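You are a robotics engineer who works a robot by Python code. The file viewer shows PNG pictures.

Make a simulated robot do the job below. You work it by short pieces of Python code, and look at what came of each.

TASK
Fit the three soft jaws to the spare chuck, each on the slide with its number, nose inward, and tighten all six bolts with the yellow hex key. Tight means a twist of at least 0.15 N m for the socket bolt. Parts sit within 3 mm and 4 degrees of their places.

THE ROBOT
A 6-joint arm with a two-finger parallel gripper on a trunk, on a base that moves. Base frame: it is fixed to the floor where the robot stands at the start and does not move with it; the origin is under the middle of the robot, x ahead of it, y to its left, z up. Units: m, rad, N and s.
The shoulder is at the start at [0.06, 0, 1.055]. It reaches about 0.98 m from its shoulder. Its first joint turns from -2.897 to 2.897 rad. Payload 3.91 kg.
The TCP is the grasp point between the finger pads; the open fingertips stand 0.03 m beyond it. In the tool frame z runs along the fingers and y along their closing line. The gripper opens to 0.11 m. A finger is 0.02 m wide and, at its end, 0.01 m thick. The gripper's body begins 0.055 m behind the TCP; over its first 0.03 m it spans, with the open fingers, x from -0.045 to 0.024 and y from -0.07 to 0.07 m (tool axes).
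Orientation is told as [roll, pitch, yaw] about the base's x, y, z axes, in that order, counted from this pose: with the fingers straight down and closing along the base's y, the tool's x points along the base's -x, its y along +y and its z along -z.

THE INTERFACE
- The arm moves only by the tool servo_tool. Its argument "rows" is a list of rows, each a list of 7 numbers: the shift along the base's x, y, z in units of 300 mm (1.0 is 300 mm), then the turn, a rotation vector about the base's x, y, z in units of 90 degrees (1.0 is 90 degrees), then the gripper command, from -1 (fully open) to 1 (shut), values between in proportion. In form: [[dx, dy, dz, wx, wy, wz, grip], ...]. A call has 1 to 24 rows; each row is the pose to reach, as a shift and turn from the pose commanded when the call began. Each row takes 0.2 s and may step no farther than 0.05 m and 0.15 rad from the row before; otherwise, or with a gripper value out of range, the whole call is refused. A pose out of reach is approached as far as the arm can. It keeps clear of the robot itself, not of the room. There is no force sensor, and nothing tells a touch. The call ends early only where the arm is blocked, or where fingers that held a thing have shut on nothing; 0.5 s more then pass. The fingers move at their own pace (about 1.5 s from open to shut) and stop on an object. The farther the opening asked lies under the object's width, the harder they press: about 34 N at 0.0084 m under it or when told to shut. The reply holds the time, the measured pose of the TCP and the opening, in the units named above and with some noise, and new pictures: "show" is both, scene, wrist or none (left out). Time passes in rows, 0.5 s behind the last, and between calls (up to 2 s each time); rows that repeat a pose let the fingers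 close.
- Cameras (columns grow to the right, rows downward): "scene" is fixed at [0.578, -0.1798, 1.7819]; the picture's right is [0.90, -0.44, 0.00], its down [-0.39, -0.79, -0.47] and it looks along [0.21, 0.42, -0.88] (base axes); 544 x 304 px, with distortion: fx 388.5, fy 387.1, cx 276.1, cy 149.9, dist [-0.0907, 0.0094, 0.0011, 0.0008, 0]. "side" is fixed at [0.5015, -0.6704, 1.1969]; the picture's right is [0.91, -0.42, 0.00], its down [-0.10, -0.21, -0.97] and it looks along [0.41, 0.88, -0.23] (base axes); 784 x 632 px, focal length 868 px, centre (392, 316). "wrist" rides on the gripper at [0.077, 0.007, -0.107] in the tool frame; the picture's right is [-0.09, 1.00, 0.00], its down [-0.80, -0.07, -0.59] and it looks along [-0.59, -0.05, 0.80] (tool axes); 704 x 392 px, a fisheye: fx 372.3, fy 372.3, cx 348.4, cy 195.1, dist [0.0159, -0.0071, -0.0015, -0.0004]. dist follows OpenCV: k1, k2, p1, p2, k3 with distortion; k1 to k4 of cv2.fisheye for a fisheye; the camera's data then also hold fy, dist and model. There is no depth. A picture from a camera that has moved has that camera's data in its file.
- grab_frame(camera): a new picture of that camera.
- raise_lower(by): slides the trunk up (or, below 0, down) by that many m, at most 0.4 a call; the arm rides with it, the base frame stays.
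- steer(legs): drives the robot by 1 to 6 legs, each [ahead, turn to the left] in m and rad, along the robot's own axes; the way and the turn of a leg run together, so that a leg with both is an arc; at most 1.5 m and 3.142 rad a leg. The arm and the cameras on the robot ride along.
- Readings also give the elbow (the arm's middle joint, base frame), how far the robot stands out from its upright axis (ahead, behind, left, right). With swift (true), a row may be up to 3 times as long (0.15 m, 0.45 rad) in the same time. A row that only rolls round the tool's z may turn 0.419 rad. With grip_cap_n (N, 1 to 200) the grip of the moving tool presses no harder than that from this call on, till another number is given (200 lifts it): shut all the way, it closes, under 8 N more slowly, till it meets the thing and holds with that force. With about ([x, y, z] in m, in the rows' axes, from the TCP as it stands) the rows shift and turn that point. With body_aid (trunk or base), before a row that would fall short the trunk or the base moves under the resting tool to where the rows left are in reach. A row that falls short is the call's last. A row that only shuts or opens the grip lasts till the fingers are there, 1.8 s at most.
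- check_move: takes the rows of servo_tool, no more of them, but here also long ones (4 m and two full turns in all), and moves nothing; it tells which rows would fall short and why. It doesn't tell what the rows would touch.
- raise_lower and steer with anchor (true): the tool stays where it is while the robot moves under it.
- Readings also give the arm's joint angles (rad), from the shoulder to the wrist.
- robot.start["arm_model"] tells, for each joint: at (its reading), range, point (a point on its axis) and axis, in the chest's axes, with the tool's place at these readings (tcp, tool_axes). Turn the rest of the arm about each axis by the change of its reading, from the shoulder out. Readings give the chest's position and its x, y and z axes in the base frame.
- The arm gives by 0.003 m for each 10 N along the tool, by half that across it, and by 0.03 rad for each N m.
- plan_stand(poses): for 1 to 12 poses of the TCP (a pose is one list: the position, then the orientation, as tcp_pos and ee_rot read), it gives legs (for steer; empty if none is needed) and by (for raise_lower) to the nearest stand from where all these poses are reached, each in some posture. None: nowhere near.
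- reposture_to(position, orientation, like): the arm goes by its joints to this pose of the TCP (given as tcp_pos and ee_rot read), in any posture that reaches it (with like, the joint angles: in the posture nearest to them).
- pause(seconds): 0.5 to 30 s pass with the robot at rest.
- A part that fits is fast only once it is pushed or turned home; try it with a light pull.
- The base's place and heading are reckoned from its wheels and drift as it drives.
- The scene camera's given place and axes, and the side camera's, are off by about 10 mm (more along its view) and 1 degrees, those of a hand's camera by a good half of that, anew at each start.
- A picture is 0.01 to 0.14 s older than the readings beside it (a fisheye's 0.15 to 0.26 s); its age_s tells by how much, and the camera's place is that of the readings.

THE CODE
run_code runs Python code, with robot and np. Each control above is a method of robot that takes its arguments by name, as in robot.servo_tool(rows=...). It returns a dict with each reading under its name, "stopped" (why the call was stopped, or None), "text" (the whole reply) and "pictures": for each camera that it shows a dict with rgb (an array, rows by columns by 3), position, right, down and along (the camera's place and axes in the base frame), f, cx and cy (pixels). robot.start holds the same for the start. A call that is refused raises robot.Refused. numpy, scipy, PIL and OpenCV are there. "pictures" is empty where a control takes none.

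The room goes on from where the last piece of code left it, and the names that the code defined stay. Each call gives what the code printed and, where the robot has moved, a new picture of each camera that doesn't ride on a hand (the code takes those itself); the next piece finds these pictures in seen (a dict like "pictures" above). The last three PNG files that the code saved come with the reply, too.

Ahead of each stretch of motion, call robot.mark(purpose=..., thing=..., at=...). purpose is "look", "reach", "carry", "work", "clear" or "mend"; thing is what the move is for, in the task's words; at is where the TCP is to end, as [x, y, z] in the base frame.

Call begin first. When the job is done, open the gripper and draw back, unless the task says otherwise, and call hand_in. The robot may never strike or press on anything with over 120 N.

Request:
begin()

```text
The code runs in /workdir/runs/start0.
t: 0.0
tcp_pos: [0.4223, -0.1301, 1.071]
ee_rot: [0.001, 0.001, 0.002]
grip_width: 0.1099
joint angles: [0.347, 0.047, 0.0, 2.117, 0.0, 0.977, -0.346]
elbow: [0.1123, -0.0159, 1.4508]
trunk travel left (down, up): [-0.48, 0.13]
robot x, y, heading: [0.0009, 0.0009, -0.002]
stands out: [0.476, 0.26, 0.263, 0.263]
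chest position: [0.0005, 0.0003, 1.0542]
chest axes: [[1.0, 0.0, -0.0001], [0.0, 1.0, 0.0], [0.0001, 0.0, 1.0]]
at 0 s; pictures: scene, side
```

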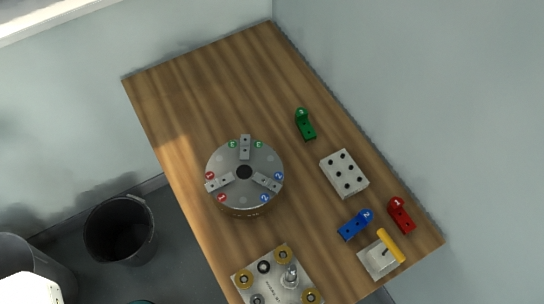

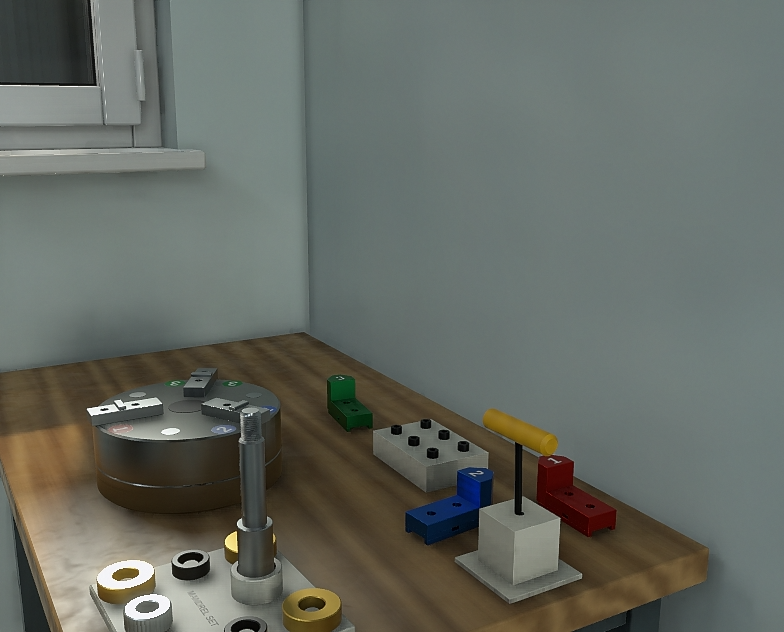

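```python
import cv2, json
from PIL import Image
s=robot.start
for k,v in s.items():
    if k!='pictures': print(k,':',v)
for k,p in s['pictures'].items():
    print(k,{a:(b if a!='rgb' else b.shape) for a,b in p.items()})
w=robot.grab_frame(camera='wrist')
print(w['text'])
for k,p in w['pictures'].items():
    print(k,{a:(b if a!='rgb' else b.shape) for a,b in p.items()})
def save(img,name,scale=1,box=None):
    if box is not None: img=img[box[1]:box[3],box[0]:box[2]]
    img=np.clip(img,0,255).astype(np.uint8)
    if scale!=1: img=cv2.resize(img,None,fx=scale,fy=scale,interpolation=cv2.INTER_CUBIC)
    Image.fromarray(img).save(name)
save(w['pictures']['wrist']['rgb'],'w.png',2)
save(s['pictures']['scene']['rgb'],'a.png',5,(180,90,460,304))
save(s['pictures']['side']['rgb'],'b.png',2.5,(60,340,680,632))
```

```text
stopped : None
text : t: 0.0
tcp_pos: [0.4223, -0.1301, 1.071]
ee_rot: [0.001, 0.001, 0.002]
grip_width: 0.1099
joint angles: [0.347, 0.047, 0.0, 2.117, 0.0, 0.977, -0.346]
elbow: [0.1123, -0.0159, 1.4508]
trunk travel left (down, up): [-0.48, 0.13]
robot x, y, heading: [0.0009, 0.0009, -0.002]
stands out: [0.476, 0.26, 0.263, 0.263]
chest position: [0.0005, 0.0003, 1.0542]
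chest axes: [[1.0, 0.0, -0.0001], [0.0, 1.0, 0.0], [0.0001, 0.0, 1.0]]
t : 0.0
tcp_pos : [0.4223, -0.1301, 1.071]
ee_rot : [0.001, 0.001, 0.002]
grip_width : 0.1099
joint angles : [0.347, 0.047, 0.0, 2.117, 0.0, 0.977, -0.346]
elbow : [0.1123, -0.0159, 1.4508]
trunk travel left (down, up) : [-0.48, 0.13]
robot x, y, heading : [0.0009, 0.0009, -0.002]
stands out : [0.476, 0.26, 0.263, 0.263]
chest position : [0.0005, 0.0003, 1.0542]
chest axes : [[1.0, 0.0, -0.0001], [0.0, 1.0, 0.0], [0.0001, 0.0, 1.0]]
arm_model : {'at': [0.34645, 0.04712, 0.0, 2.11778, 0.0, 0.97651, -0.34645], 'range': [[-2.86234, 2.86234], [-1.46608, 2.05949], [0.0, 0.0], [0.03491, 2.56563], [-2.86234, 2.86234], [-2.00713, 2.00713], [-3.00197, 3.00197]], 'point': [[0.0599, 0.0, -0.1598], [0.0599, 0.0, 0.0002], [0.0652, -0.0019, 0.12], [0.1132, -0.0192, 0.3979], [0.2254, -0.0597, 0.363], [0.4214, -0.1305, 0.2221], [0.4215, -0.1305, 0.1521]], 'axis': [[0.0001, 0.0, -1.0], [0.3396, 0.9406, 0.0], [0.0, 0.0, 0.0], [0.3396, 0.9406, 0.0], [0.7794, -0.2813, -0.5598], [0.3395, 0.9406, 0.0], [0.0001, -0.0001, -1.0]], 'slides': [False, False, False, False, False, False, False], 'tcp': [0.4215, -0.1305, 0.0171], 'tool_axes': [[-1.0, 0.0, -0.0001], [0.0, 1.0, -0.0001], [0.0001, -0.0001, -1.0]]}
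scene {'position': array([ 0.578 , -0.1798,  1.7819]), 'right': array([ 0.8977, -0.4407,  0.    ]), 'down': array([-0.3882, -0.7908, -0.4732]), 'along': array([ 0.2085,  0.4248, -0.8809]), 'f': 388.5, 'cx': 276.1, 'cy': 149.9, 'fy': 387.1, 'dist': array([-0.0907,  0.0094,  0.0011,  0.0008,  0.    ]), 'model': 'radial', 'age_s': 0.12, 'rgb': (304, 544, 3)}
wrist {'position': array([ 0.343 , -0.1257,  1.1787]), 'right': array([0.088 , 0.9961, 0.0014]), 'down': array([ 0.8013, -0.0716,  0.594 ]), 'along': array([ 0.5918, -0.0511, -0.8045]), 'f': 372.3, 'cx': 348.4, 'cy': 195.1, 'fy': 372.3, 'dist': array([ 0.0159, -0.0071, -0.0015, -0.0004]), 'model': 'fisheye', 'age_s': 0.208, 'rgb': (392, 704, 3)}
side {'position': array([ 0.5015, -0.6704,  1.1969]), 'right': array([ 0.9059, -0.4236,  0.    ]), 'down': array([-0.0988, -0.2112, -0.9724]), 'along': array([ 0.4119,  0.8809, -0.2331]), 'f': 868.2, 'cx': 392.0, 'cy': 316.0, 'age_s': 0.112, 'rgb': (632, 784, 3)}
taken
wrist {'position': array([ 0.343 , -0.1257,  1.1787]), 'right': array([0.088 , 0.9961, 0.0014]), 'down': array([ 0.8013, -0.0716,  0.594 ]), 'along': array([ 0.5918, -0.0511, -0.8045]), 'f': 372.3, 'cx': 348.4, 'cy': 195.1, 'fy': 372.3, 'dist': array([ 0.0159, -0.0071, -0.0015, -0.0004]), 'model': 'fisheye', 'age_s': 0.208, 'rgb': (392, 704, 3)}
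at 0 s; pictures: w.png, a.png, b.png
```

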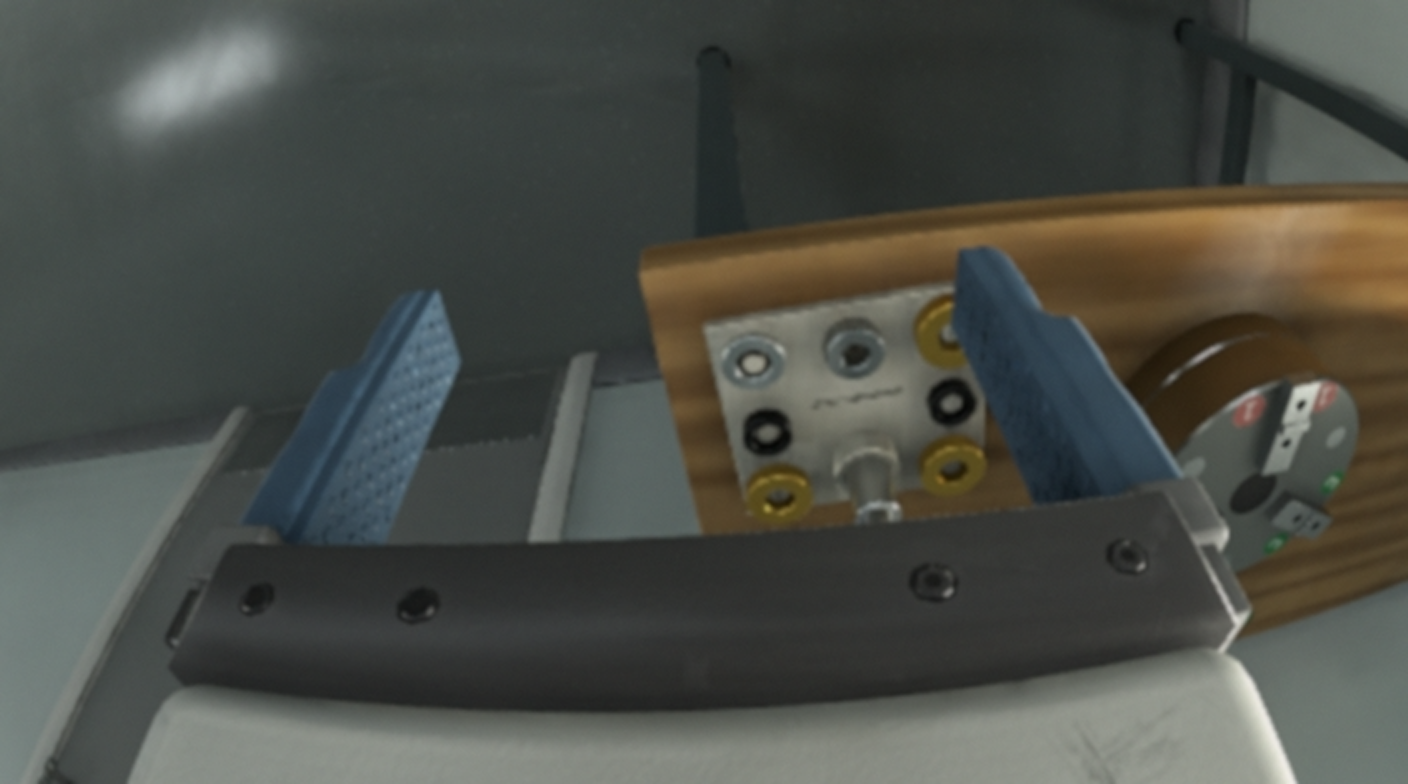

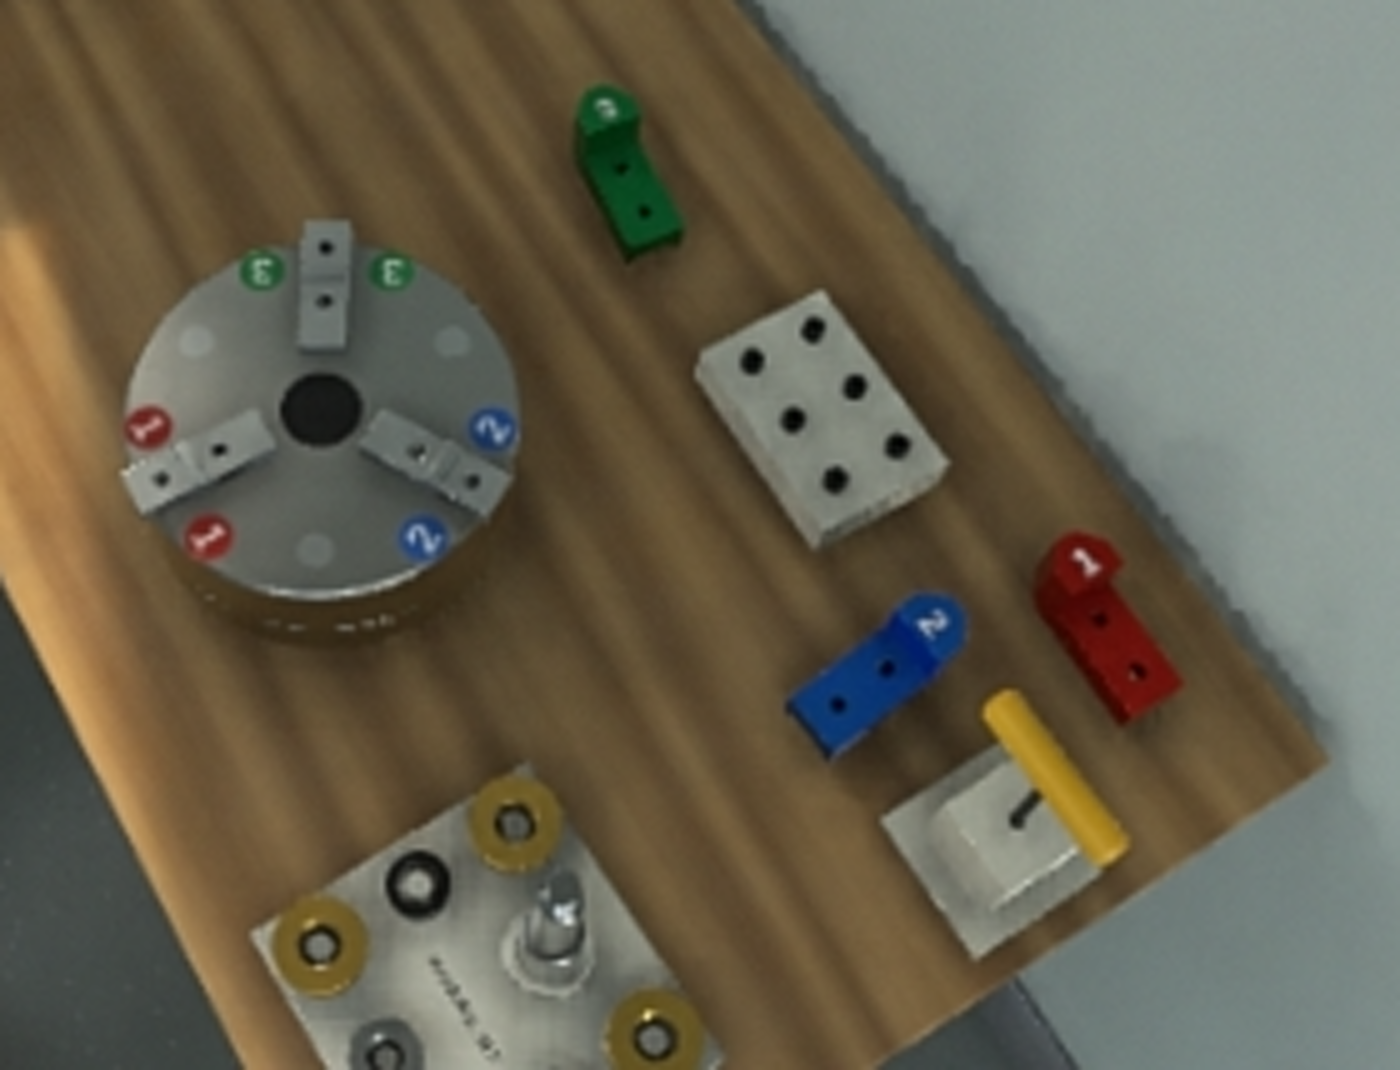

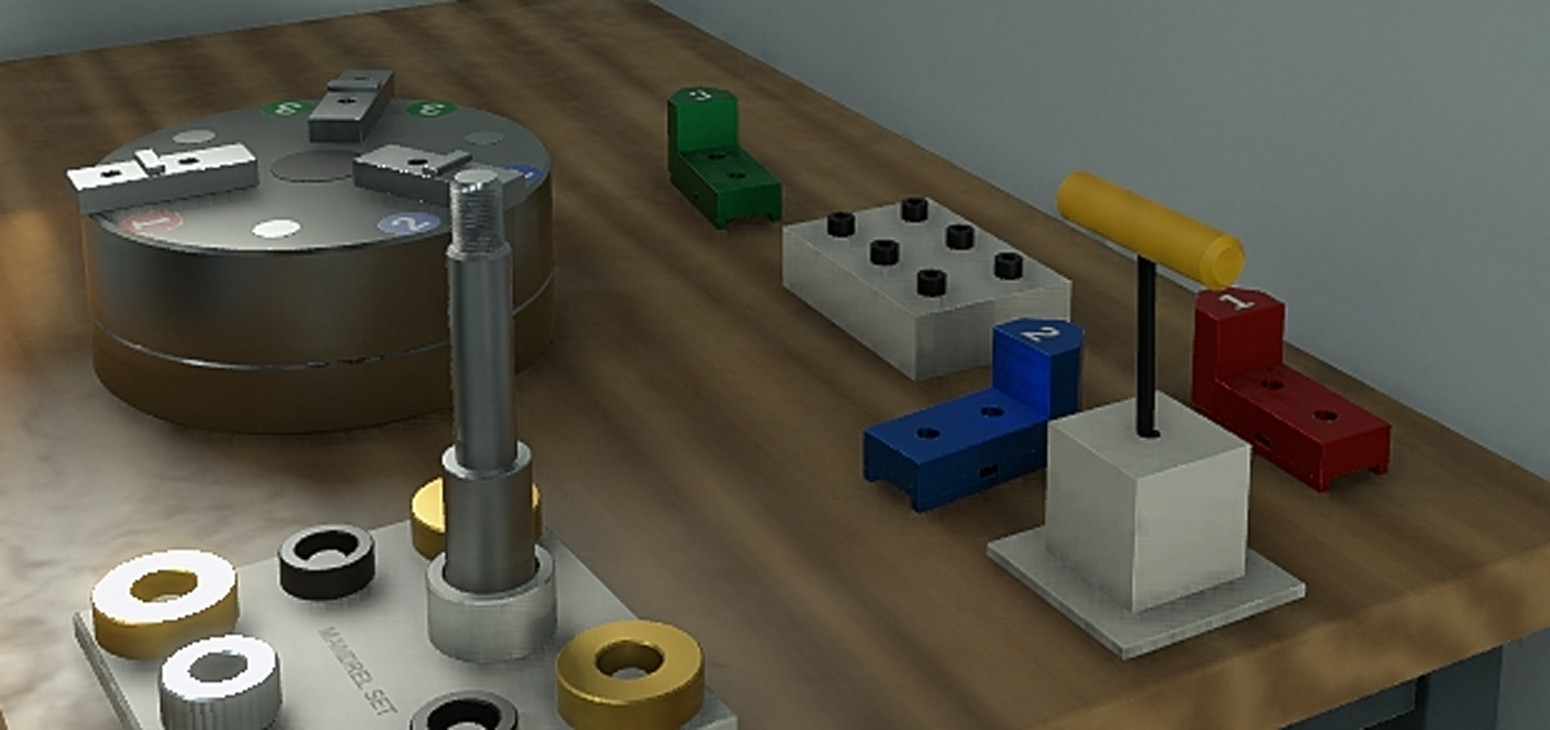

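```python
import time
from scipy.spatial.transform import Rotation as Rot
from scipy.optimize import least_squares
np.set_printoptions(precision=4,suppress=True,linewidth=160)
def grab(cam,n=8):
    acc=None;P=[]
    for i in range(n):
        r=robot.grab_frame(camera=cam); p=r['pictures'][cam]
        acc=p['rgb'].astype(np.float32) if acc is None else acc+p['rgb']
        P.append(np.r_[p['position'],p['right'],p['down'],p['along']])
    q=dict(p); q['rgb']=acc/n; P=np.array(P); m=P.mean(0)
    q['position'],q['right'],q['down'],q['along']=m[:3],m[3:6],m[6:9],m[9:]
    q['sd']=P.std(0)
    return q
t0=time.time()
S0={c:grab(c,12) for c in ['scene','side','wrist']}
print(time.time()-t0)
print(S0['wrist']['sd'])
print(w.keys())
save(S0['side']['rgb']*1.3,'a.png',5,(390,390,640,610))
save(S0['side']['rgb']*1.2,'b.png',6,(70,350,310,520))
save(S0['side']['rgb']*1.3,'c.png',7,(310,360,510,500))
```

```text
19.560219049453735
[0. 0. 0. 0. 0. 0. 0. 0. 0. 0. 0. 0.]
dict_keys(['stopped', 'text', 'taken', 'pictures'])
at 0 s; pictures: a.png, b.png, c.png
```

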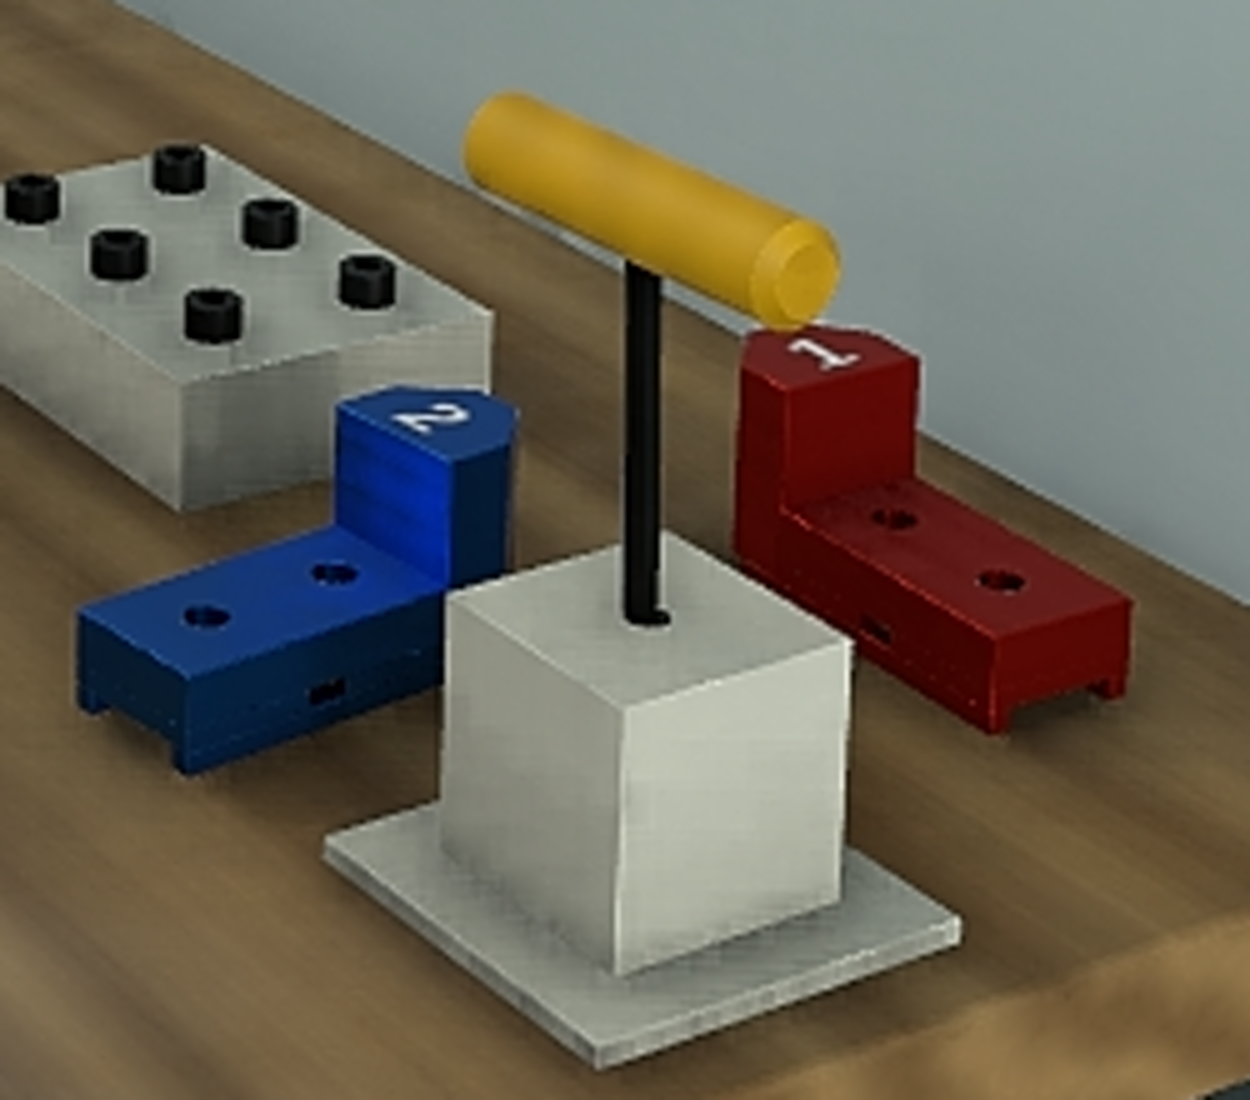

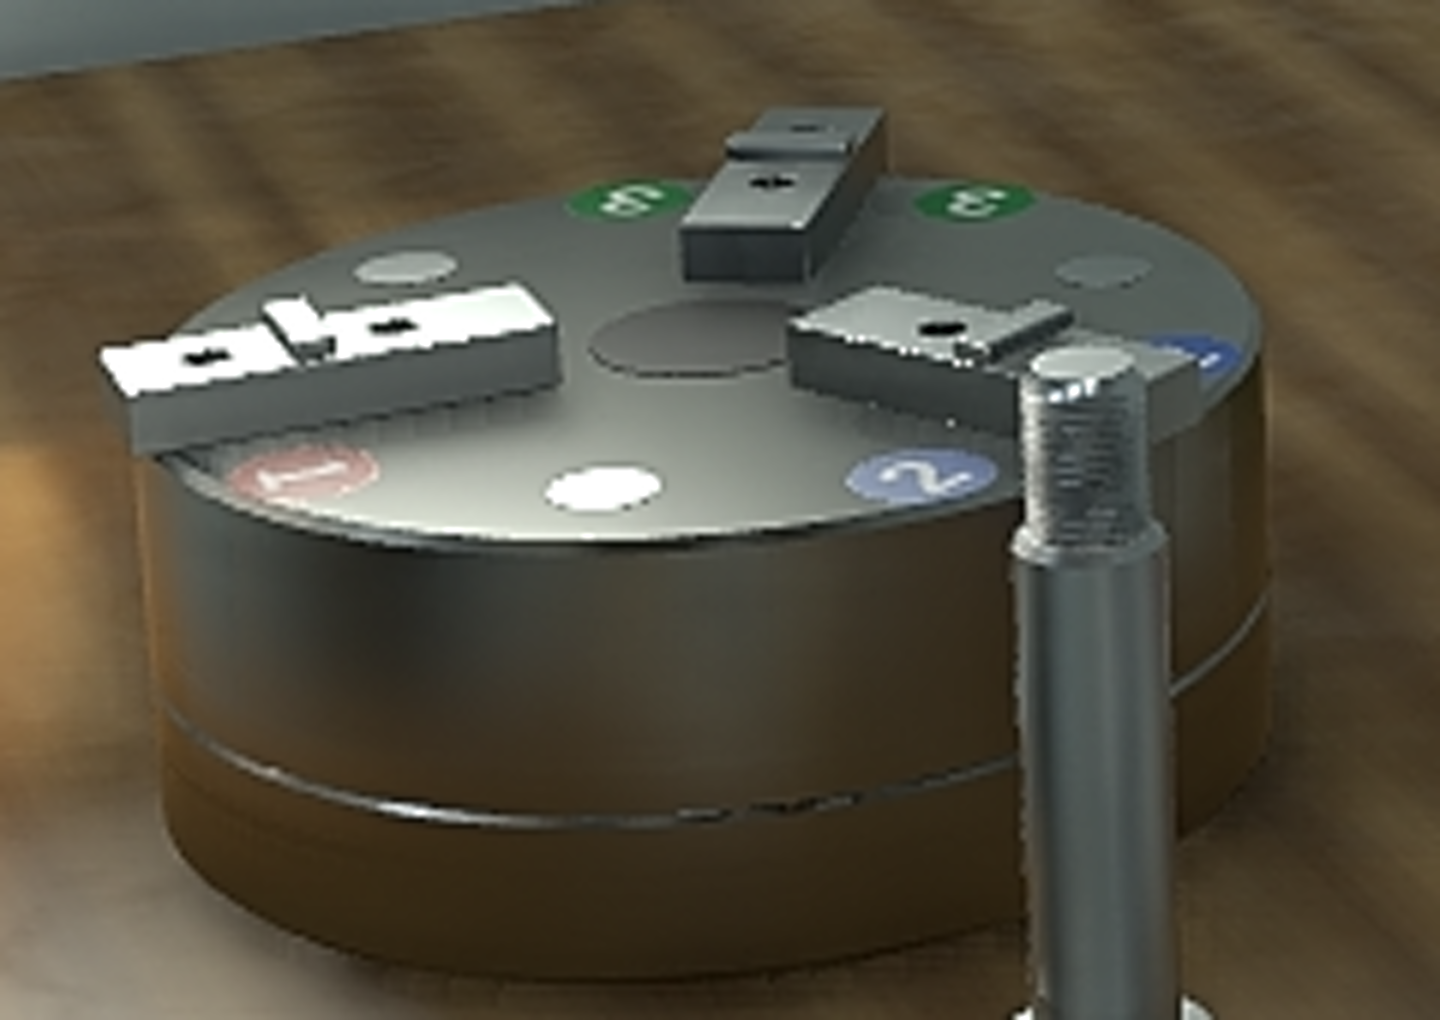

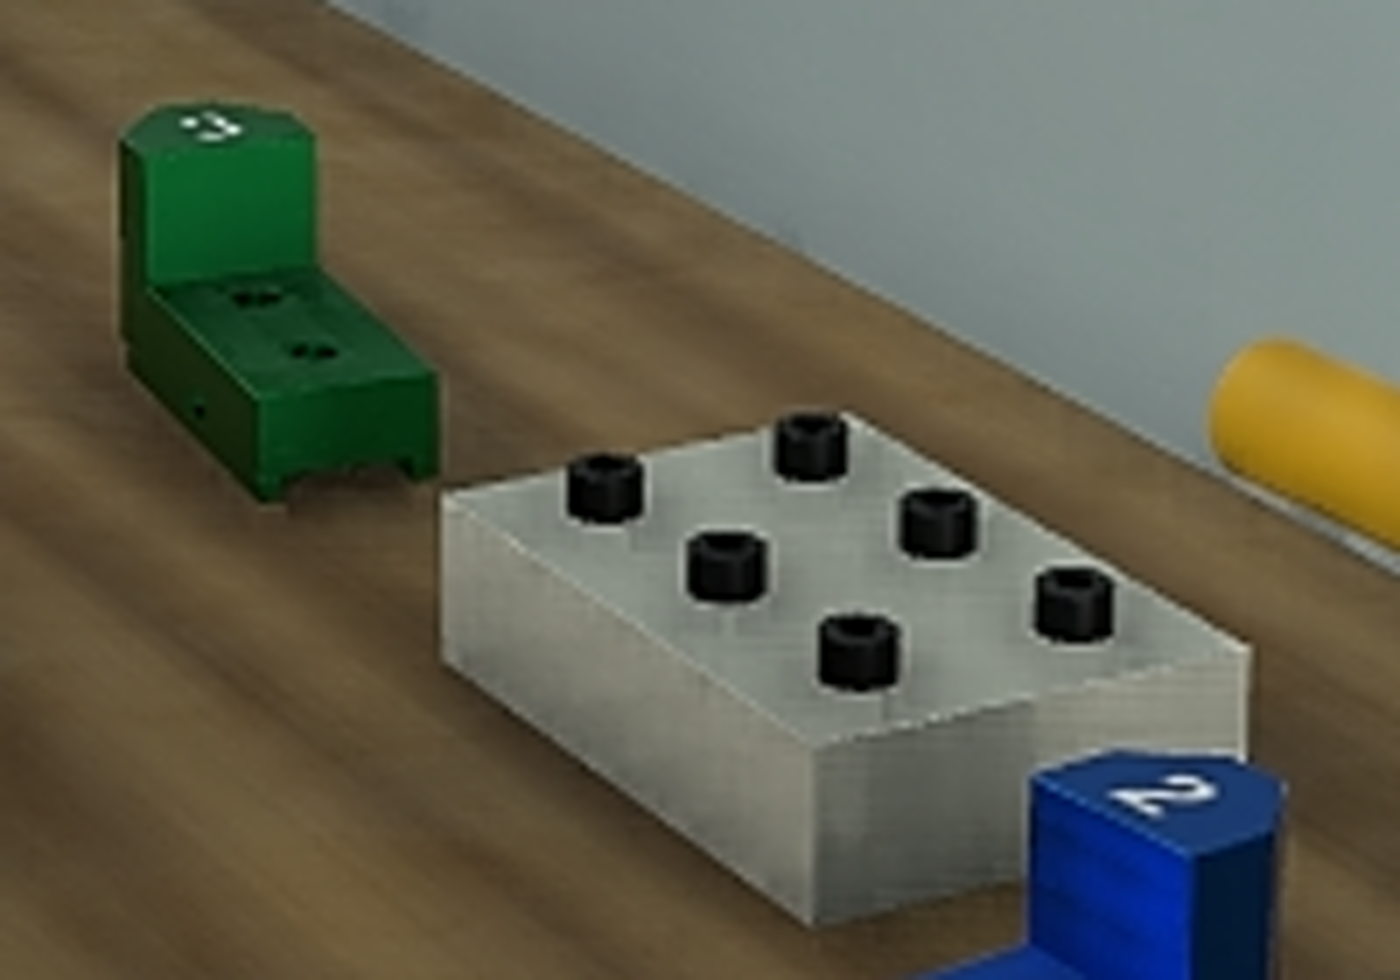

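```python
lib = r'''
import numpy as np, cv2, time, pickle
from PIL import Image
from scipy.spatial.transform import Rotation as Rot
from scipy.optimize import least_squares
def camR(p):
    M=np.array([p['right'],p['down'],p['along']]).T
    U,_,V=np.linalg.svd(M); return U@V
def projc(p,Xc):
    Xc=np.atleast_2d(Xc); m=p.get('model'); f=p['f']; fy=p.get('fy',f)
    if m=='fisheye':
        r=np.hypot(Xc[:,0],Xc[:,1])+1e-12; th=np.arctan2(r,Xc[:,2]); k=p['dist']
        td=th*(1+k[0]*th**2+k[1]*th**4+k[2]*th**6+k[3]*th**8)
        x=Xc[:,0]/r*td; y=Xc[:,1]/r*td
    else:
        x=Xc[:,0]/Xc[:,2]; y=Xc[:,1]/Xc[:,2]
        if m=='radial':
            k1,k2,p1,p2,k3=p['dist']; r2=x*x+y*y; g=1+k1*r2+k2*r2**2+k3*r2**3
            x,y=x*g+2*p1*x*y+p2*(r2+2*x*x), y*g+p1*(r2+2*y*y)+2*p2*x*y
    return np.c_[f*x+p['cx'],fy*y+p['cy']]
def proj(p,X):
    return projc(p,(np.atleast_2d(X)-p['position'])@camR(p))
def rayc(p,uv):
    uv=np.atleast_2d(np.array(uv,float)); m=p.get('model'); f=p['f']; fy=p.get('fy',f)
    x=(uv[:,0]-p['cx'])/f; y=(uv[:,1]-p['cy'])/fy
    if m=='fisheye':
        td=np.hypot(x,y)+1e-12; th=td.copy(); k=p['dist']
        for i in range(20): th=td/(1+k[0]*th**2+k[1]*th**4+k[2]*th**6+k[3]*th**8)
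        d=np.c_[x/td*np.sin(th),y/td*np.sin(th),np.cos(th)]
    else:
        if m=='radial':
            k1,k2,p1,p2,k3=p['dist']; x0,y0=x.copy(),y.copy()
            for i in range(20):
                r2=x*x+y*y; g=1+k1*r2+k2*r2**2+k3*r2**3
                x,y=(x0-2*p1*x*y-p2*(r2+2*x*x))/g,(y0-p1*(r2+2*y*y)-2*p2*x*y)/g
        d=np.c_[x,y,np.ones_like(x)]; d/=np.linalg.norm(d,axis=1)[:,None]
    return d
def ray(p,uv): return rayc(p,uv)@camR(p).T
def onz(p,uv,z):
    d=ray(p,uv); return np.squeeze(p['position']+d*((z-p['position'][2])/d[:,2])[:,None])
def tri(obs):
    A=np.zeros((3,3));b=np.zeros(3)
    for p,uv in obs:
        d=ray(p,uv)[0]; M=np.eye(3)-np.outer(d,d); A+=M; b+=M@p['position']
    X=np.linalg.solve(A,b)
    return X,[np.round(proj(p,X)[0]-uv,1) for p,uv in obs]
def un(uv,scale,box): return (np.array(uv,float)+.5)/scale-.5+np.array(box[:2])
def save(img,name,scale=1,box=None):
    if box is not None: img=img[box[1]:box[3],box[0]:box[2]]
    img=np.asarray(img,np.float32)
    if scale!=1: img=cv2.resize(img,None,fx=scale,fy=scale,interpolation=cv2.INTER_CUBIC)
    Image.fromarray(np.clip(img,0,255).astype(np.uint8)).save(name)
R0=np.diag([-1.,1,-1])
def toolR(e): return Rot.from_euler('xyz',e).as_matrix()@R0
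'''
open('lib.py','w').write(lib); exec(lib)
A=lambda *u: un(u,5,(390,390)); B=lambda *u: un(u,6,(70,350)); C=lambda *u: un(u,7,(310,360)); D=lambda *u: un(u,5,(180,90))
obs0={'b_o':(A(206,616),D(838,705)),'b_i':(A(334,573),D(886,668)),'r_i':(A(894,519),D(1100,619)),'r_o':(A(1001,580),D(1136,671)),
'g_i':(C(257,298),D(621,167)),'g_o':(C(314,351),D(644,212)),
's1o':(B(207,356),D(161,479)),'s1i':(B(392,326),D(219,450)),'s3i':(B(772,182),D(324,301)),'s3o':(B(806,128),D(325,247)),'s2i':(B(941,328),D(417,452)),
'd12':(B(603,488),D(314,550)),'d13':(B(406,267),D(196,341)),'d23':(B(1104,271),D(451,341)),
'B0':(C(605,462),D(752,358)),'B1':(C(811,420),D(814,326)),'B2':(C(727,541),D(794,417)),'B3':(C(938,497),D(855,384)),'B4':(C(859,624),D(836,477)),'B5':(C(1074,576),D(898,442)),
'k0':(C(443,496),D(700,355)),'k1':(C(848,411),D(822,290)),'k2':(C(1250,650),D(950,462)),'k3':(C(815,745),D(826,533)),
'bnum':(A(432,417),D(932,623)),'rnum':(A(826,354),D(1086,562)),'gnum':(C(212,127),D(606,108)),
'pl0':(A(324,840),D(882,820)),'pl1':(A(600,1047),D(977,958)),'hend':(A(810,277),D(1113,855)),
'tab':(np.array([709,548.]),D(1329,762)),'mand':(B(1082,362),D(566,912))}
for k,(a,b) in obs0.items():
    X,e=tri([(S0['side'],a),(S0['scene'],b)]); print(k,X,e)
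```

```text
b_o [ 0.8584 -0.0048  0.8261] [array([ 5. , -1.1]), array([-1.9,  0.3])]
b_i [0.89   0.0013 0.826 ] [array([ 5.4, -1.2]), array([-2.1,  0.3])]
r_i [ 1.0027 -0.0257  0.8267] [array([ 6.1, -1.6]), array([-2.5,  0.1])]
r_o [ 1.0038 -0.0576  0.8272] [array([ 5.9, -1.5]), array([-2.3,  0.1])]
g_i [0.9097 0.3281 0.8242] [array([ 5., -1.]), array([-2.3,  0.5])]
g_o [0.9072 0.295  0.8248] [array([ 5., -1.]), array([-2.2,  0.4])]
s1o [0.5967 0.2297 0.8927] [array([ 4.2, -0.3]), array([-1.6,  0.5])]
s1i [0.6284 0.2316 0.893 ] [array([ 4.4, -0.4]), array([-1.7,  0.5])]
s3i [0.709  0.2863 0.8931] [array([ 5. , -0.6]), array([-2.1,  0.5])]
s3o [0.7224 0.3152 0.8942] [array([ 4.8, -0.6]), array([-2.1,  0.5])]
s2i [0.7159 0.187  0.8941] [array([ 5.1, -0.7]), array([-2.1,  0.5])]
d12 [0.6511 0.1662 0.8818] [array([ 4. , -0.5]), array([-1.5,  0.4])]
d13 [0.6416 0.3    0.8812] [array([ 4.6, -0.4]), array([-1.9,  0.5])]
d23 [0.7608 0.2416 0.8816] [array([ 4.8, -0.7]), array([-2. ,  0.5])]
B0 [0.9102 0.1793 0.8424] [array([ 5. , -1.1]), array([-2.1,  0.4])]
B1 [0.9498 0.1813 0.843 ] [array([ 5.3, -1.2]), array([-2.3,  0.4])]
B2 [0.9126 0.1388 0.8426] [array([ 5.2, -1.2]), array([-2.2,  0.3])]
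B3 [0.9519 0.1412 0.8429] [array([ 5.2, -1.2]), array([-2.2,  0.3])]
B4 [0.915  0.0989 0.8429] [array([ 5.2, -1.2]), array([-2.2,  0.3])]
B5 [0.9547 0.1017 0.8431] [array([ 5.3, -1.3]), array([-2.3,  0.3])]
k0 [0.8887 0.1966 0.8339] [array([ 4.9, -1. ]), array([-2.1,  0.4])]
k1 [0.9682 0.2021 0.8349] [array([ 5.5, -1.3]), array([-2.4,  0.4])]
k2 [0.9761 0.0823 0.8345] [array([ 6.2, -1.5]), array([-2.6,  0.3])]
k3 [0.8963 0.0762 0.8353] [array([ 5.7, -1.3]), array([-2.3,  0.3])]
bnum [0.9143 0.0062 0.8519] [array([ 5.5, -1.3]), array([-2.2,  0.2])]
rnum [ 1.0023 -0.0011  0.8524] [array([ 5.8, -1.5]), array([-2.4,  0.2])]
gnum [0.9116 0.3538 0.85  ] [array([ 5.1, -1. ]), array([-2.4,  0.5])]
pl0 [ 0.8522 -0.0628  0.8102] [array([ 5.7, -1.3]), array([-2.1,  0.2])]
pl1 [ 0.8588 -0.1419  0.8114] [array([ 5.7, -1.3]), array([-2. ,  0.1])]
hend [ 0.8983 -0.1359  0.9357] [array([ 6.6, -1.7]), array([-2.6,  0.1])]
tab [ 1.0754 -0.1409  0.807 ] [array([ 6.4, -1.6]), array([-2.4, -0.1])]
mand [ 0.6719 -0.0582  0.9735] [array([ 4.3, -0.6]), array([-1.6,  0.4])]
at 0 s; pictures: none, as the robot has not moved
```

```python
sc,sd,wr=S0['scene'],S0['side'],S0['wrist']
for uv in [(121,78),(175,195),(229,303),(270,19),(445.5,242)]: print(uv,onz(sc,uv,0.806))
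for uv in [(320,134),(450,112),(600,102),(350,266)]: print('w',uv,onz(wr,uv,0.806))
print('legs',onz(wr,(356,30),0),onz(wr,(593,16),0))
print('wall corner', ray(sd,(305,100)),ray(sd,(308,320)),ray(sc,(272,3)))
print('wall floor',onz(wr,(315,190),0),onz(wr,(50,230),0))
poses=[[1.003,-0.03,0.84,0,0,1.6],[0.908,0.32,0.84,0,0,1.5],[0.874,0,0.84,0,0,0.2],[0.597,0.23,1.08,0,0,0],[0.597,0.23,0.93,0,0,0],[0.722,0.315,1.08,0,0,0],[0.895,-0.09,1.08,0,0,1.6],[0.95,0.18,0.87,0,0,0],[1.003,-0.03,1.0,0,0,1.6]]
print(robot.plan_stand(poses=poses))
save(sc['rgb'],'a.png',2.5)
```

```text
(121, 78) [0.4752 0.7503 0.806 ]
(175, 195) [0.5025 0.2867 0.806 ]
(229, 303) [ 0.5252 -0.0324  0.806 ]
(270, 19) [1.0218 0.7735 0.806 ]
(445.5, 242) [ 1.0817 -0.1441  0.806 ]
w (320, 134) [ 0.5296 -0.1736  0.806 ]
w (450, 112) [ 0.5133 -0.0273  0.806 ]
w (600, 102) [0.5029 0.1715 0.806 ]
w (350, 266) [ 0.7462 -0.1584  0.806 ]
legs [ 0.5756 -0.1208  0.    ] [0.5143 0.7151 0.    ]
wall corner [[0.3339 0.9426 0.0085]] [[ 0.3223  0.9166 -0.2365]] [[ 0.325  0.685 -0.652]]
wall floor [ 1.1738 -0.3284  0.    ] [ 1.3019 -1.8608  0.    ]
{'stopped': None, 'text': 'legs: [[0.0, 0.244], [0.3092, 0.0], [0.0, -0.506]]\nby: 0.1', 'legs': [[0.0, 0.244], [0.3092, 0.0], [0.0, -0.506]], 'by': 0.1, 'pictures': {}}
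at 0 s; pictures: scene, side, a.png
```

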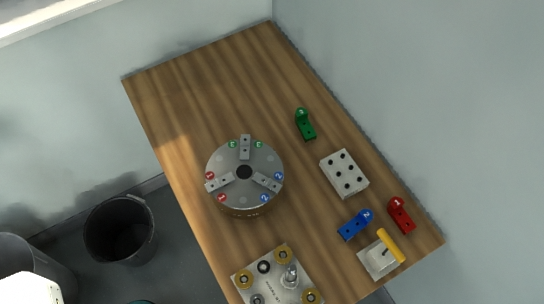

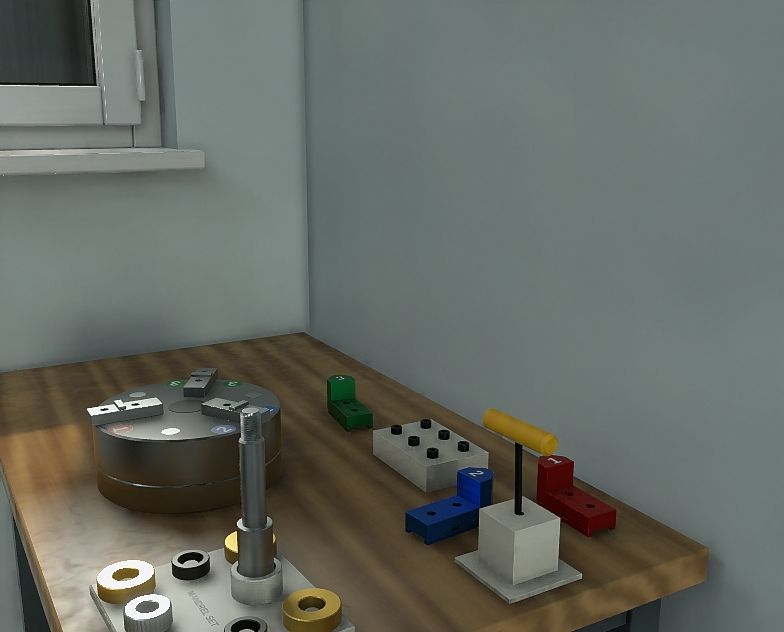

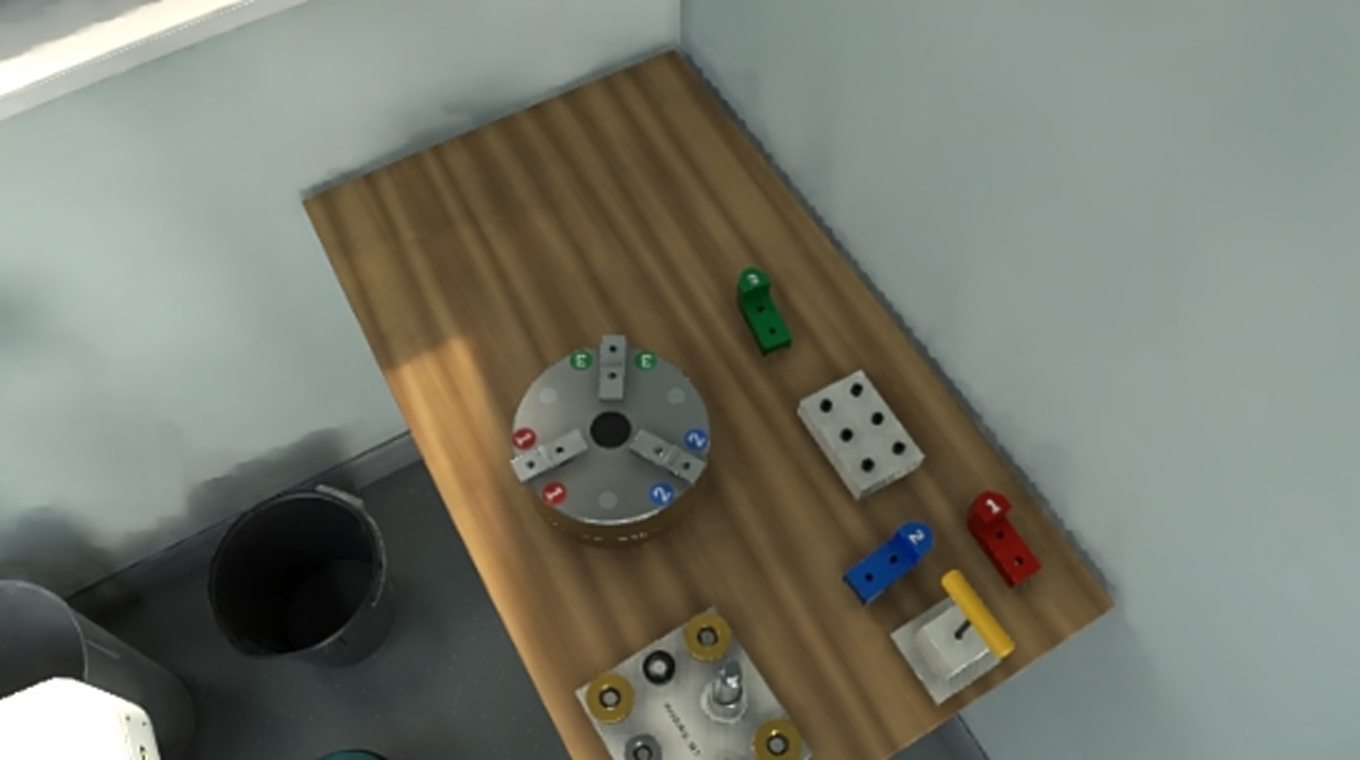

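```python
for z in [0,0.15,0.3,0.45]: print('teal',z,onz(sc,(141,301),z),'bin',onz(sc,(120,262),z),'grey',onz(sc,(70,295),z))
for z in [1.0,1.2,1.4,1.5]: print('white',z,onz(sc,(60,295),z))
for X in [(0.26,0,0.2),(0.5,0,0.2),(0.25,0.26,0.2),(0.25,0.26,0.0),(0.43,0.18,0),(0.43,0.18,0.3)]: print(X,proj(sc,X),proj(wr,X))
save(wr['rgb']*2.0,'a.png',2,(200,0,704,160))
```

```text
teal 0 [0.1332 0.2626 0.    ] bin [0.0969 0.4694 0.    ] grey [-0.1562  0.4226 -0.    ]
teal 0.15 [0.1707 0.2254 0.15  ] bin [0.1374 0.4147 0.15  ] grey [-0.0944  0.3719  0.15  ]
teal 0.3 [0.2081 0.1882 0.3   ] bin [0.1779 0.3601 0.3   ] grey [-0.0326  0.3212  0.3   ]
teal 0.45 [0.2455 0.1509 0.45  ] bin [0.2184 0.3054 0.45  ] grey [0.0292 0.2705 0.45  ]
white 1.0 [0.2369 0.093  1.    ]
white 1.2 [0.3242 0.0232 1.2   ]
white 1.4 [ 0.4114 -0.0466  1.4   ]
white 1.5 [ 0.455  -0.0815  1.5   ]
(0.26, 0, 0.2) [[178.1823 345.5182]] [[396.7732 -77.57  ]]
(0.5, 0, 0.2) [[236.9656 316.6156]] [[402.1374  13.7391]]
(0.25, 0.26, 0.2) [[153.2071 282.5298]] [[497.9996 -77.822 ]]
(0.25, 0.26, 0.0) [[165.9643 290.062 ]] [[473.9443 -73.9493]]
(0.43, 0.18, 0) [[210.1688 288.9891]] [[450.2496 -18.8676]]
(0.43, 0.18, 0.3) [[197.8864 276.8625]] [[482.2269  -8.9651]]
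at 0 s; pictures: a.png
```

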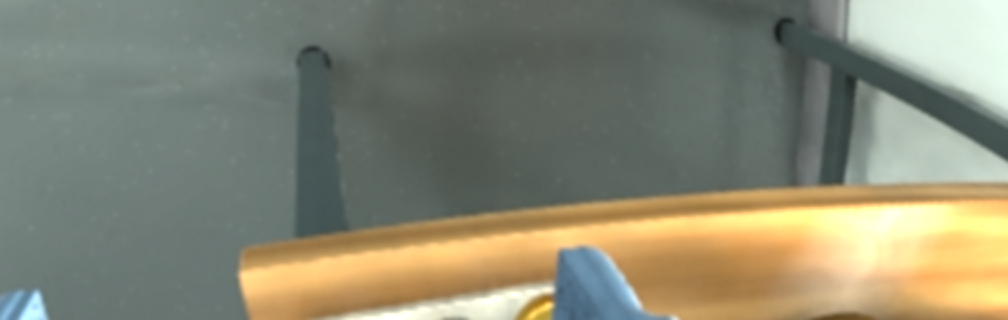

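```python
robot.mark(purpose='reach',thing='soft jaw 2 (blue)',at=[0.662,-0.13,1.071])
r=robot.steer(legs=[[0.24,0.0]])
print(r['text'])
V=[]  # wrist views
def view(tag,r,n=4,others=()):
    p=grab('wrist',n); p['tag']=tag; p['r']={k:v for k,v in r.items() if k!='pictures'}
    for c in others: p[c]=grab(c,n)
    V.append(p); return p
p=view('afterdrive',r,others=('side','scene'))
print(p['position'],p['right'],p['along'],p['sd'],p['age_s'])
save(p['rgb'],'w.png',2)
```

```text
t: 2.3
tcp_pos: [0.6594, -0.1331, 1.0712]
ee_rot: [-0.002, 0.0, -0.007]
grip_width: 0.1099
joint angles: [0.347, 0.047, 0.0, 2.117, 0.0, 0.977, -0.346]
elbow: [0.3489, -0.0162, 1.452]
trunk travel left (down, up): [-0.48, 0.13]
robot x, y, heading: [0.237, 0.0026, -0.01]
stands out: [0.477, 0.26, 0.263, 0.263]
chest position: [0.2376, -0.0, 1.0548]
chest axes: [[1.0, -0.0065, -0.0005], [0.0065, 1.0, 0.0], [0.0005, 0.0, 1.0]]
[ 0.5807 -0.1278  1.1776] [0.0959 0.9954 0.0001] [ 0.5908 -0.0569 -0.8049] [0. 0. 0. 0. 0. 0. 0. 0. 0. 0. 0. 0.] 0.203
at 2 s; pictures: scene, side, w.png
```

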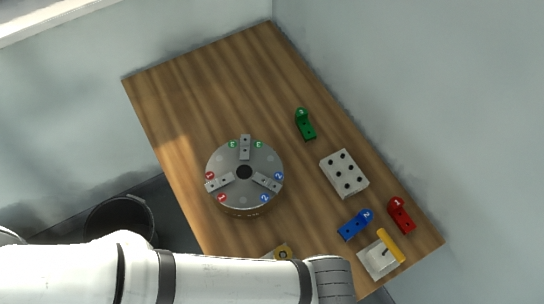

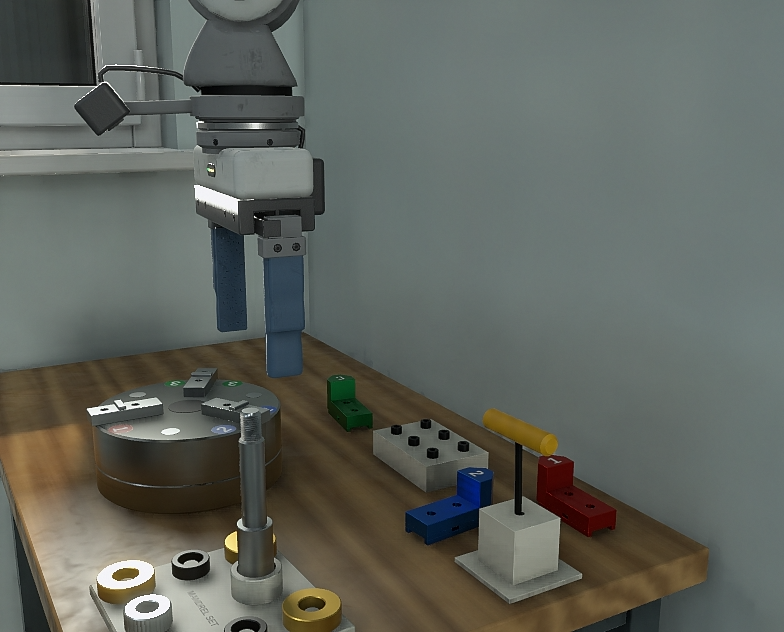

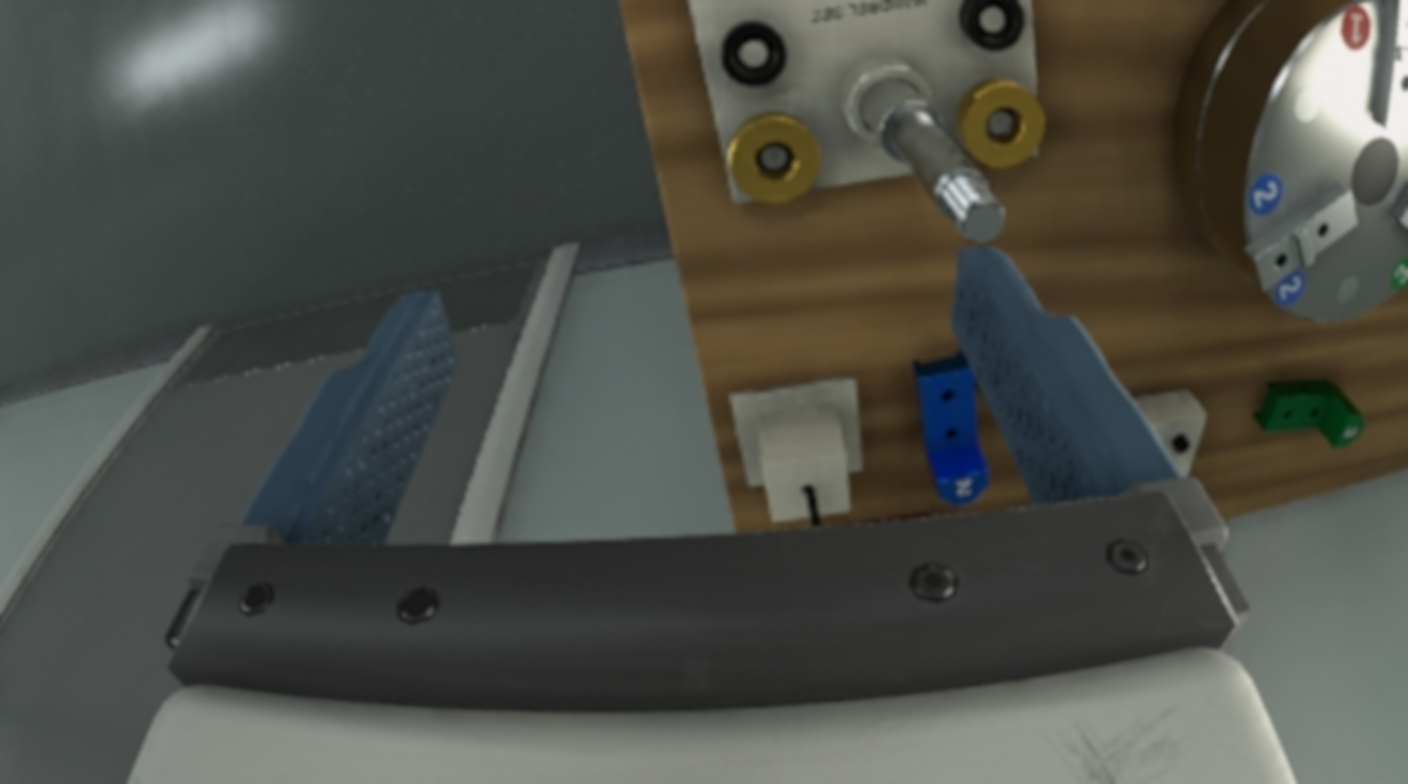

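```python
lib2 = r'''
AM=robot.start['arm_model']
def fk_chest(q):
    p=np.array(AM['tcp'],float); R=np.array(AM['tool_axes'],float).T
    for i in reversed(range(7)):
        a=np.array(AM['axis'][i],float)
        if not a.any(): continue
        Q=Rot.from_rotvec(a/np.linalg.norm(a)*(q[i]-AM['at'][i])).as_matrix(); c=np.array(AM['point'][i])
        p=c+Q@(p-c); R=Q@R
    return p,R
def fk(q):
    p,R=fk_chest(q); Q=Rot.from_euler('z',CH['yaw']).as_matrix()
    return CH['p']+Q@p,Q@R
def ori(yaw,tilt=0.,roll=0.):   # degrees; tilt>0: fingers point forward (away from the camera side)
    return Rot.from_euler('xyz',[roll,-tilt,yaw],degrees=True).as_matrix()@R0
def eul(R): return Rot.from_matrix(R@R0).as_euler('xyz',degrees=True)
def gv(w): return float(np.clip(1-2*w/0.11,-1,1))
def mkrows(states):
    # state: x,y,z,yaw,tilt,roll,width
    c=ST['c']; Rc=ori(*c[3:6]); rows=[]; prev=np.zeros(3)
    for s in states:
        rv=Rot.from_matrix(ori(*s[3:6])@Rc.T).as_rotvec(); n=np.linalg.norm(rv)
        if n>1e-9:
            cands=[rv/n*(n+2*np.pi*k) for k in (-1,0,1)]; rv=min(cands,key=lambda v:np.linalg.norm(v-prev))
        prev=rv
        rows.append([float(v) for v in np.r_[(np.array(s[:3])-c[:3])/0.3,rv/(np.pi/2),gv(s[6])]])
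    return rows
def report(r):
    c=ST['c']; p,R=fk(r['joint angles']); Rc=ori(*c[3:6])
    dm=Rot.from_matrix(toolR(r['ee_rot'])@Rc.T).as_rotvec(); df=Rot.from_matrix(R@Rc.T).as_rotvec()
    print('t %.1f cmd'%r['t'],np.round(c[:3],4),np.round(c[3:6],1),'| meas-cmd',np.round((np.array(r['tcp_pos'])-c[:3])*1e3,1),np.round(dm*1e3),'| fk-cmd',np.round((p-c[:3])*1e3,1),np.round(df*1e3),'| w %.4f q7 %.3f'%(r['grip_width'],r['joint angles'][6]),'trunk',r['trunk travel left (down, up)'][1],'' if r['stopped'] is None else 'STOPPED '+str(r['stopped']))
def run(states,quiet=False,**kw):
    states=[np.array(s,float) for s in states]
    for i in range(0,len(states),24):
        ch=states[i:i+24]
        r=robot.servo_tool(rows=mkrows(ch),**kw); ST['c']=ch[-1].copy(); ST['r']=r
        LOG.append((ST['c'].copy(),{k:v for k,v in r.items() if k!='pictures'}))
        if r['stopped'] is not None: print(r['text']); break
    if not quiet or r['stopped'] is not None: report(r)
    return r
def S(p=None,yaw=None,tilt=None,roll=None,w=None,d=None,z=None,base=None):
    s=(ST['c'] if base is None else np.array(base,float)).copy()
    if p is not None: s[:len(p)]=p
    if z is not None: s[2]=z
    if d is not None: s[:3]+=d
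    for i,v in zip((3,4,5,6),(yaw,tilt,roll,w)):
        if v is not None: s[i]=v
    return s
def path(*wps,v=0.04,wv=8.0,cut=0.3,nmin=1,start=None):
    P=[ST['c'].copy() if start is None else np.array(start,float)]+[np.array(w,float) for w in wps]
    Q=[P[0]]
    for i in range(1,len(P)-1):   # rounded corners
        a=P[i]+(P[i-1]-P[i])*cut; b=P[i]+(P[i+1]-P[i])*cut
        for t in np.linspace(0,1,12): Q.append((1-t)**2*a+2*t*(1-t)*P[i]+t*t*b)
    Q.append(P[-1]); Q=np.array(Q); d=np.diff(Q,axis=0)
    L=np.r_[0,np.cumsum(np.maximum(np.maximum(np.linalg.norm(d[:,:3],axis=1)/v,np.linalg.norm(d[:,3:6],axis=1)/wv),1e-6))]
    n=nmin
    while True:
        sp=np.minimum(1,np.minimum((np.arange(n)+1)/2.2,(n-np.arange(n))/2.8))
        if sp.sum()>=L[-1]: break
        n+=1
    u=np.cumsum(sp)/sp.sum()*L[-1]
    return [np.array([np.interp(x,L,Q[:,j]) for j in range(7)]) for x in u]
def view(tag,n=4,others=()):
    p=grab('wrist',n); p['tag']=tag; p['r']={k:v for k,v in ST['r'].items() if k!='pictures'}; p['c']=ST['c'].copy()
    for c in others: p[c]=grab(c,n)
    V.append(p); print('view',len(V)-1,tag); return p
def mark(purpose,thing,s): robot.mark(purpose=purpose,thing=thing,at=[round(float(x),4) for x in s[:3]])
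'''
open('lib2.py','w').write(lib2); exec(lib2)
CH={'p':np.array([0.2378,0.0002,1.0542]),'yaw':-0.0065}
LOG=[]
pp,RR=fk(r['joint angles']); print(pp,eul(RR)); pp,RR=fk(AM['at']); print(pp,eul(RR))
ST={'c':np.r_[pp,np.degrees(-0.0065),0,0,0.11],'r':r}
V[0]['c']=ST['c'].copy()
print(tri([(sd,A(495,140)),(sc,D(997,697))]))
print(onz(sc,D(984,708),0.936),onz(sc,D(1012,688),0.936),onz(sc,D(1100,868),0.936),onz(sc,D(1128,848),0.936), onz(sc,D(838,705),0.826),onz(sc,D(886,668),0.826))
W2=lambda *u: un(u,2,(0,0))
for uv,z in [((947,395),.826),((951,433),.826),((1288,414),.826),((1314,412),.826),((1323,230),.893),((1281,260),.893),((984,219),.9735)]: print(onz(V[0],W2(*uv),z))
a=robot.grab_frame(camera='wrist')['pictures']['wrist']['rgb'].astype(float);b=robot.grab_frame(camera='wrist')['pictures']['wrist']['rgb'].astype(float);print((a-b).std())
```

```text
[ 0.6586 -0.1333  1.0716] [-0.0137 -0.0278 -0.4297]
[ 0.6584 -0.133   1.0713] [-0.0057 -0.0057 -0.3724]
(array([ 0.8916, -0.0523,  0.9324]), [array([ 7.1, -1.8]), array([-2.9,  0.2])])
[ 0.8885 -0.057   0.936 ] [ 0.9049 -0.0548  0.936 ] [ 0.8951 -0.1405  0.936 ] [ 0.911  -0.1389  0.936 ] [ 0.8631 -0.0064  0.826 ] [ 0.8951 -0.0006  0.826 ]
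[ 0.8567 -0.001   0.826 ]
[0.8877 0.0052 0.826 ]
[0.9043 0.2958 0.826 ]
[0.9059 0.3272 0.826 ]
[0.7167 0.1894 0.893 ]
[0.7346 0.1625 0.893 ]
[ 0.6735 -0.048   0.9735]
1.7081783353718494
at 2 s; pictures: none, as the robot has not moved
```

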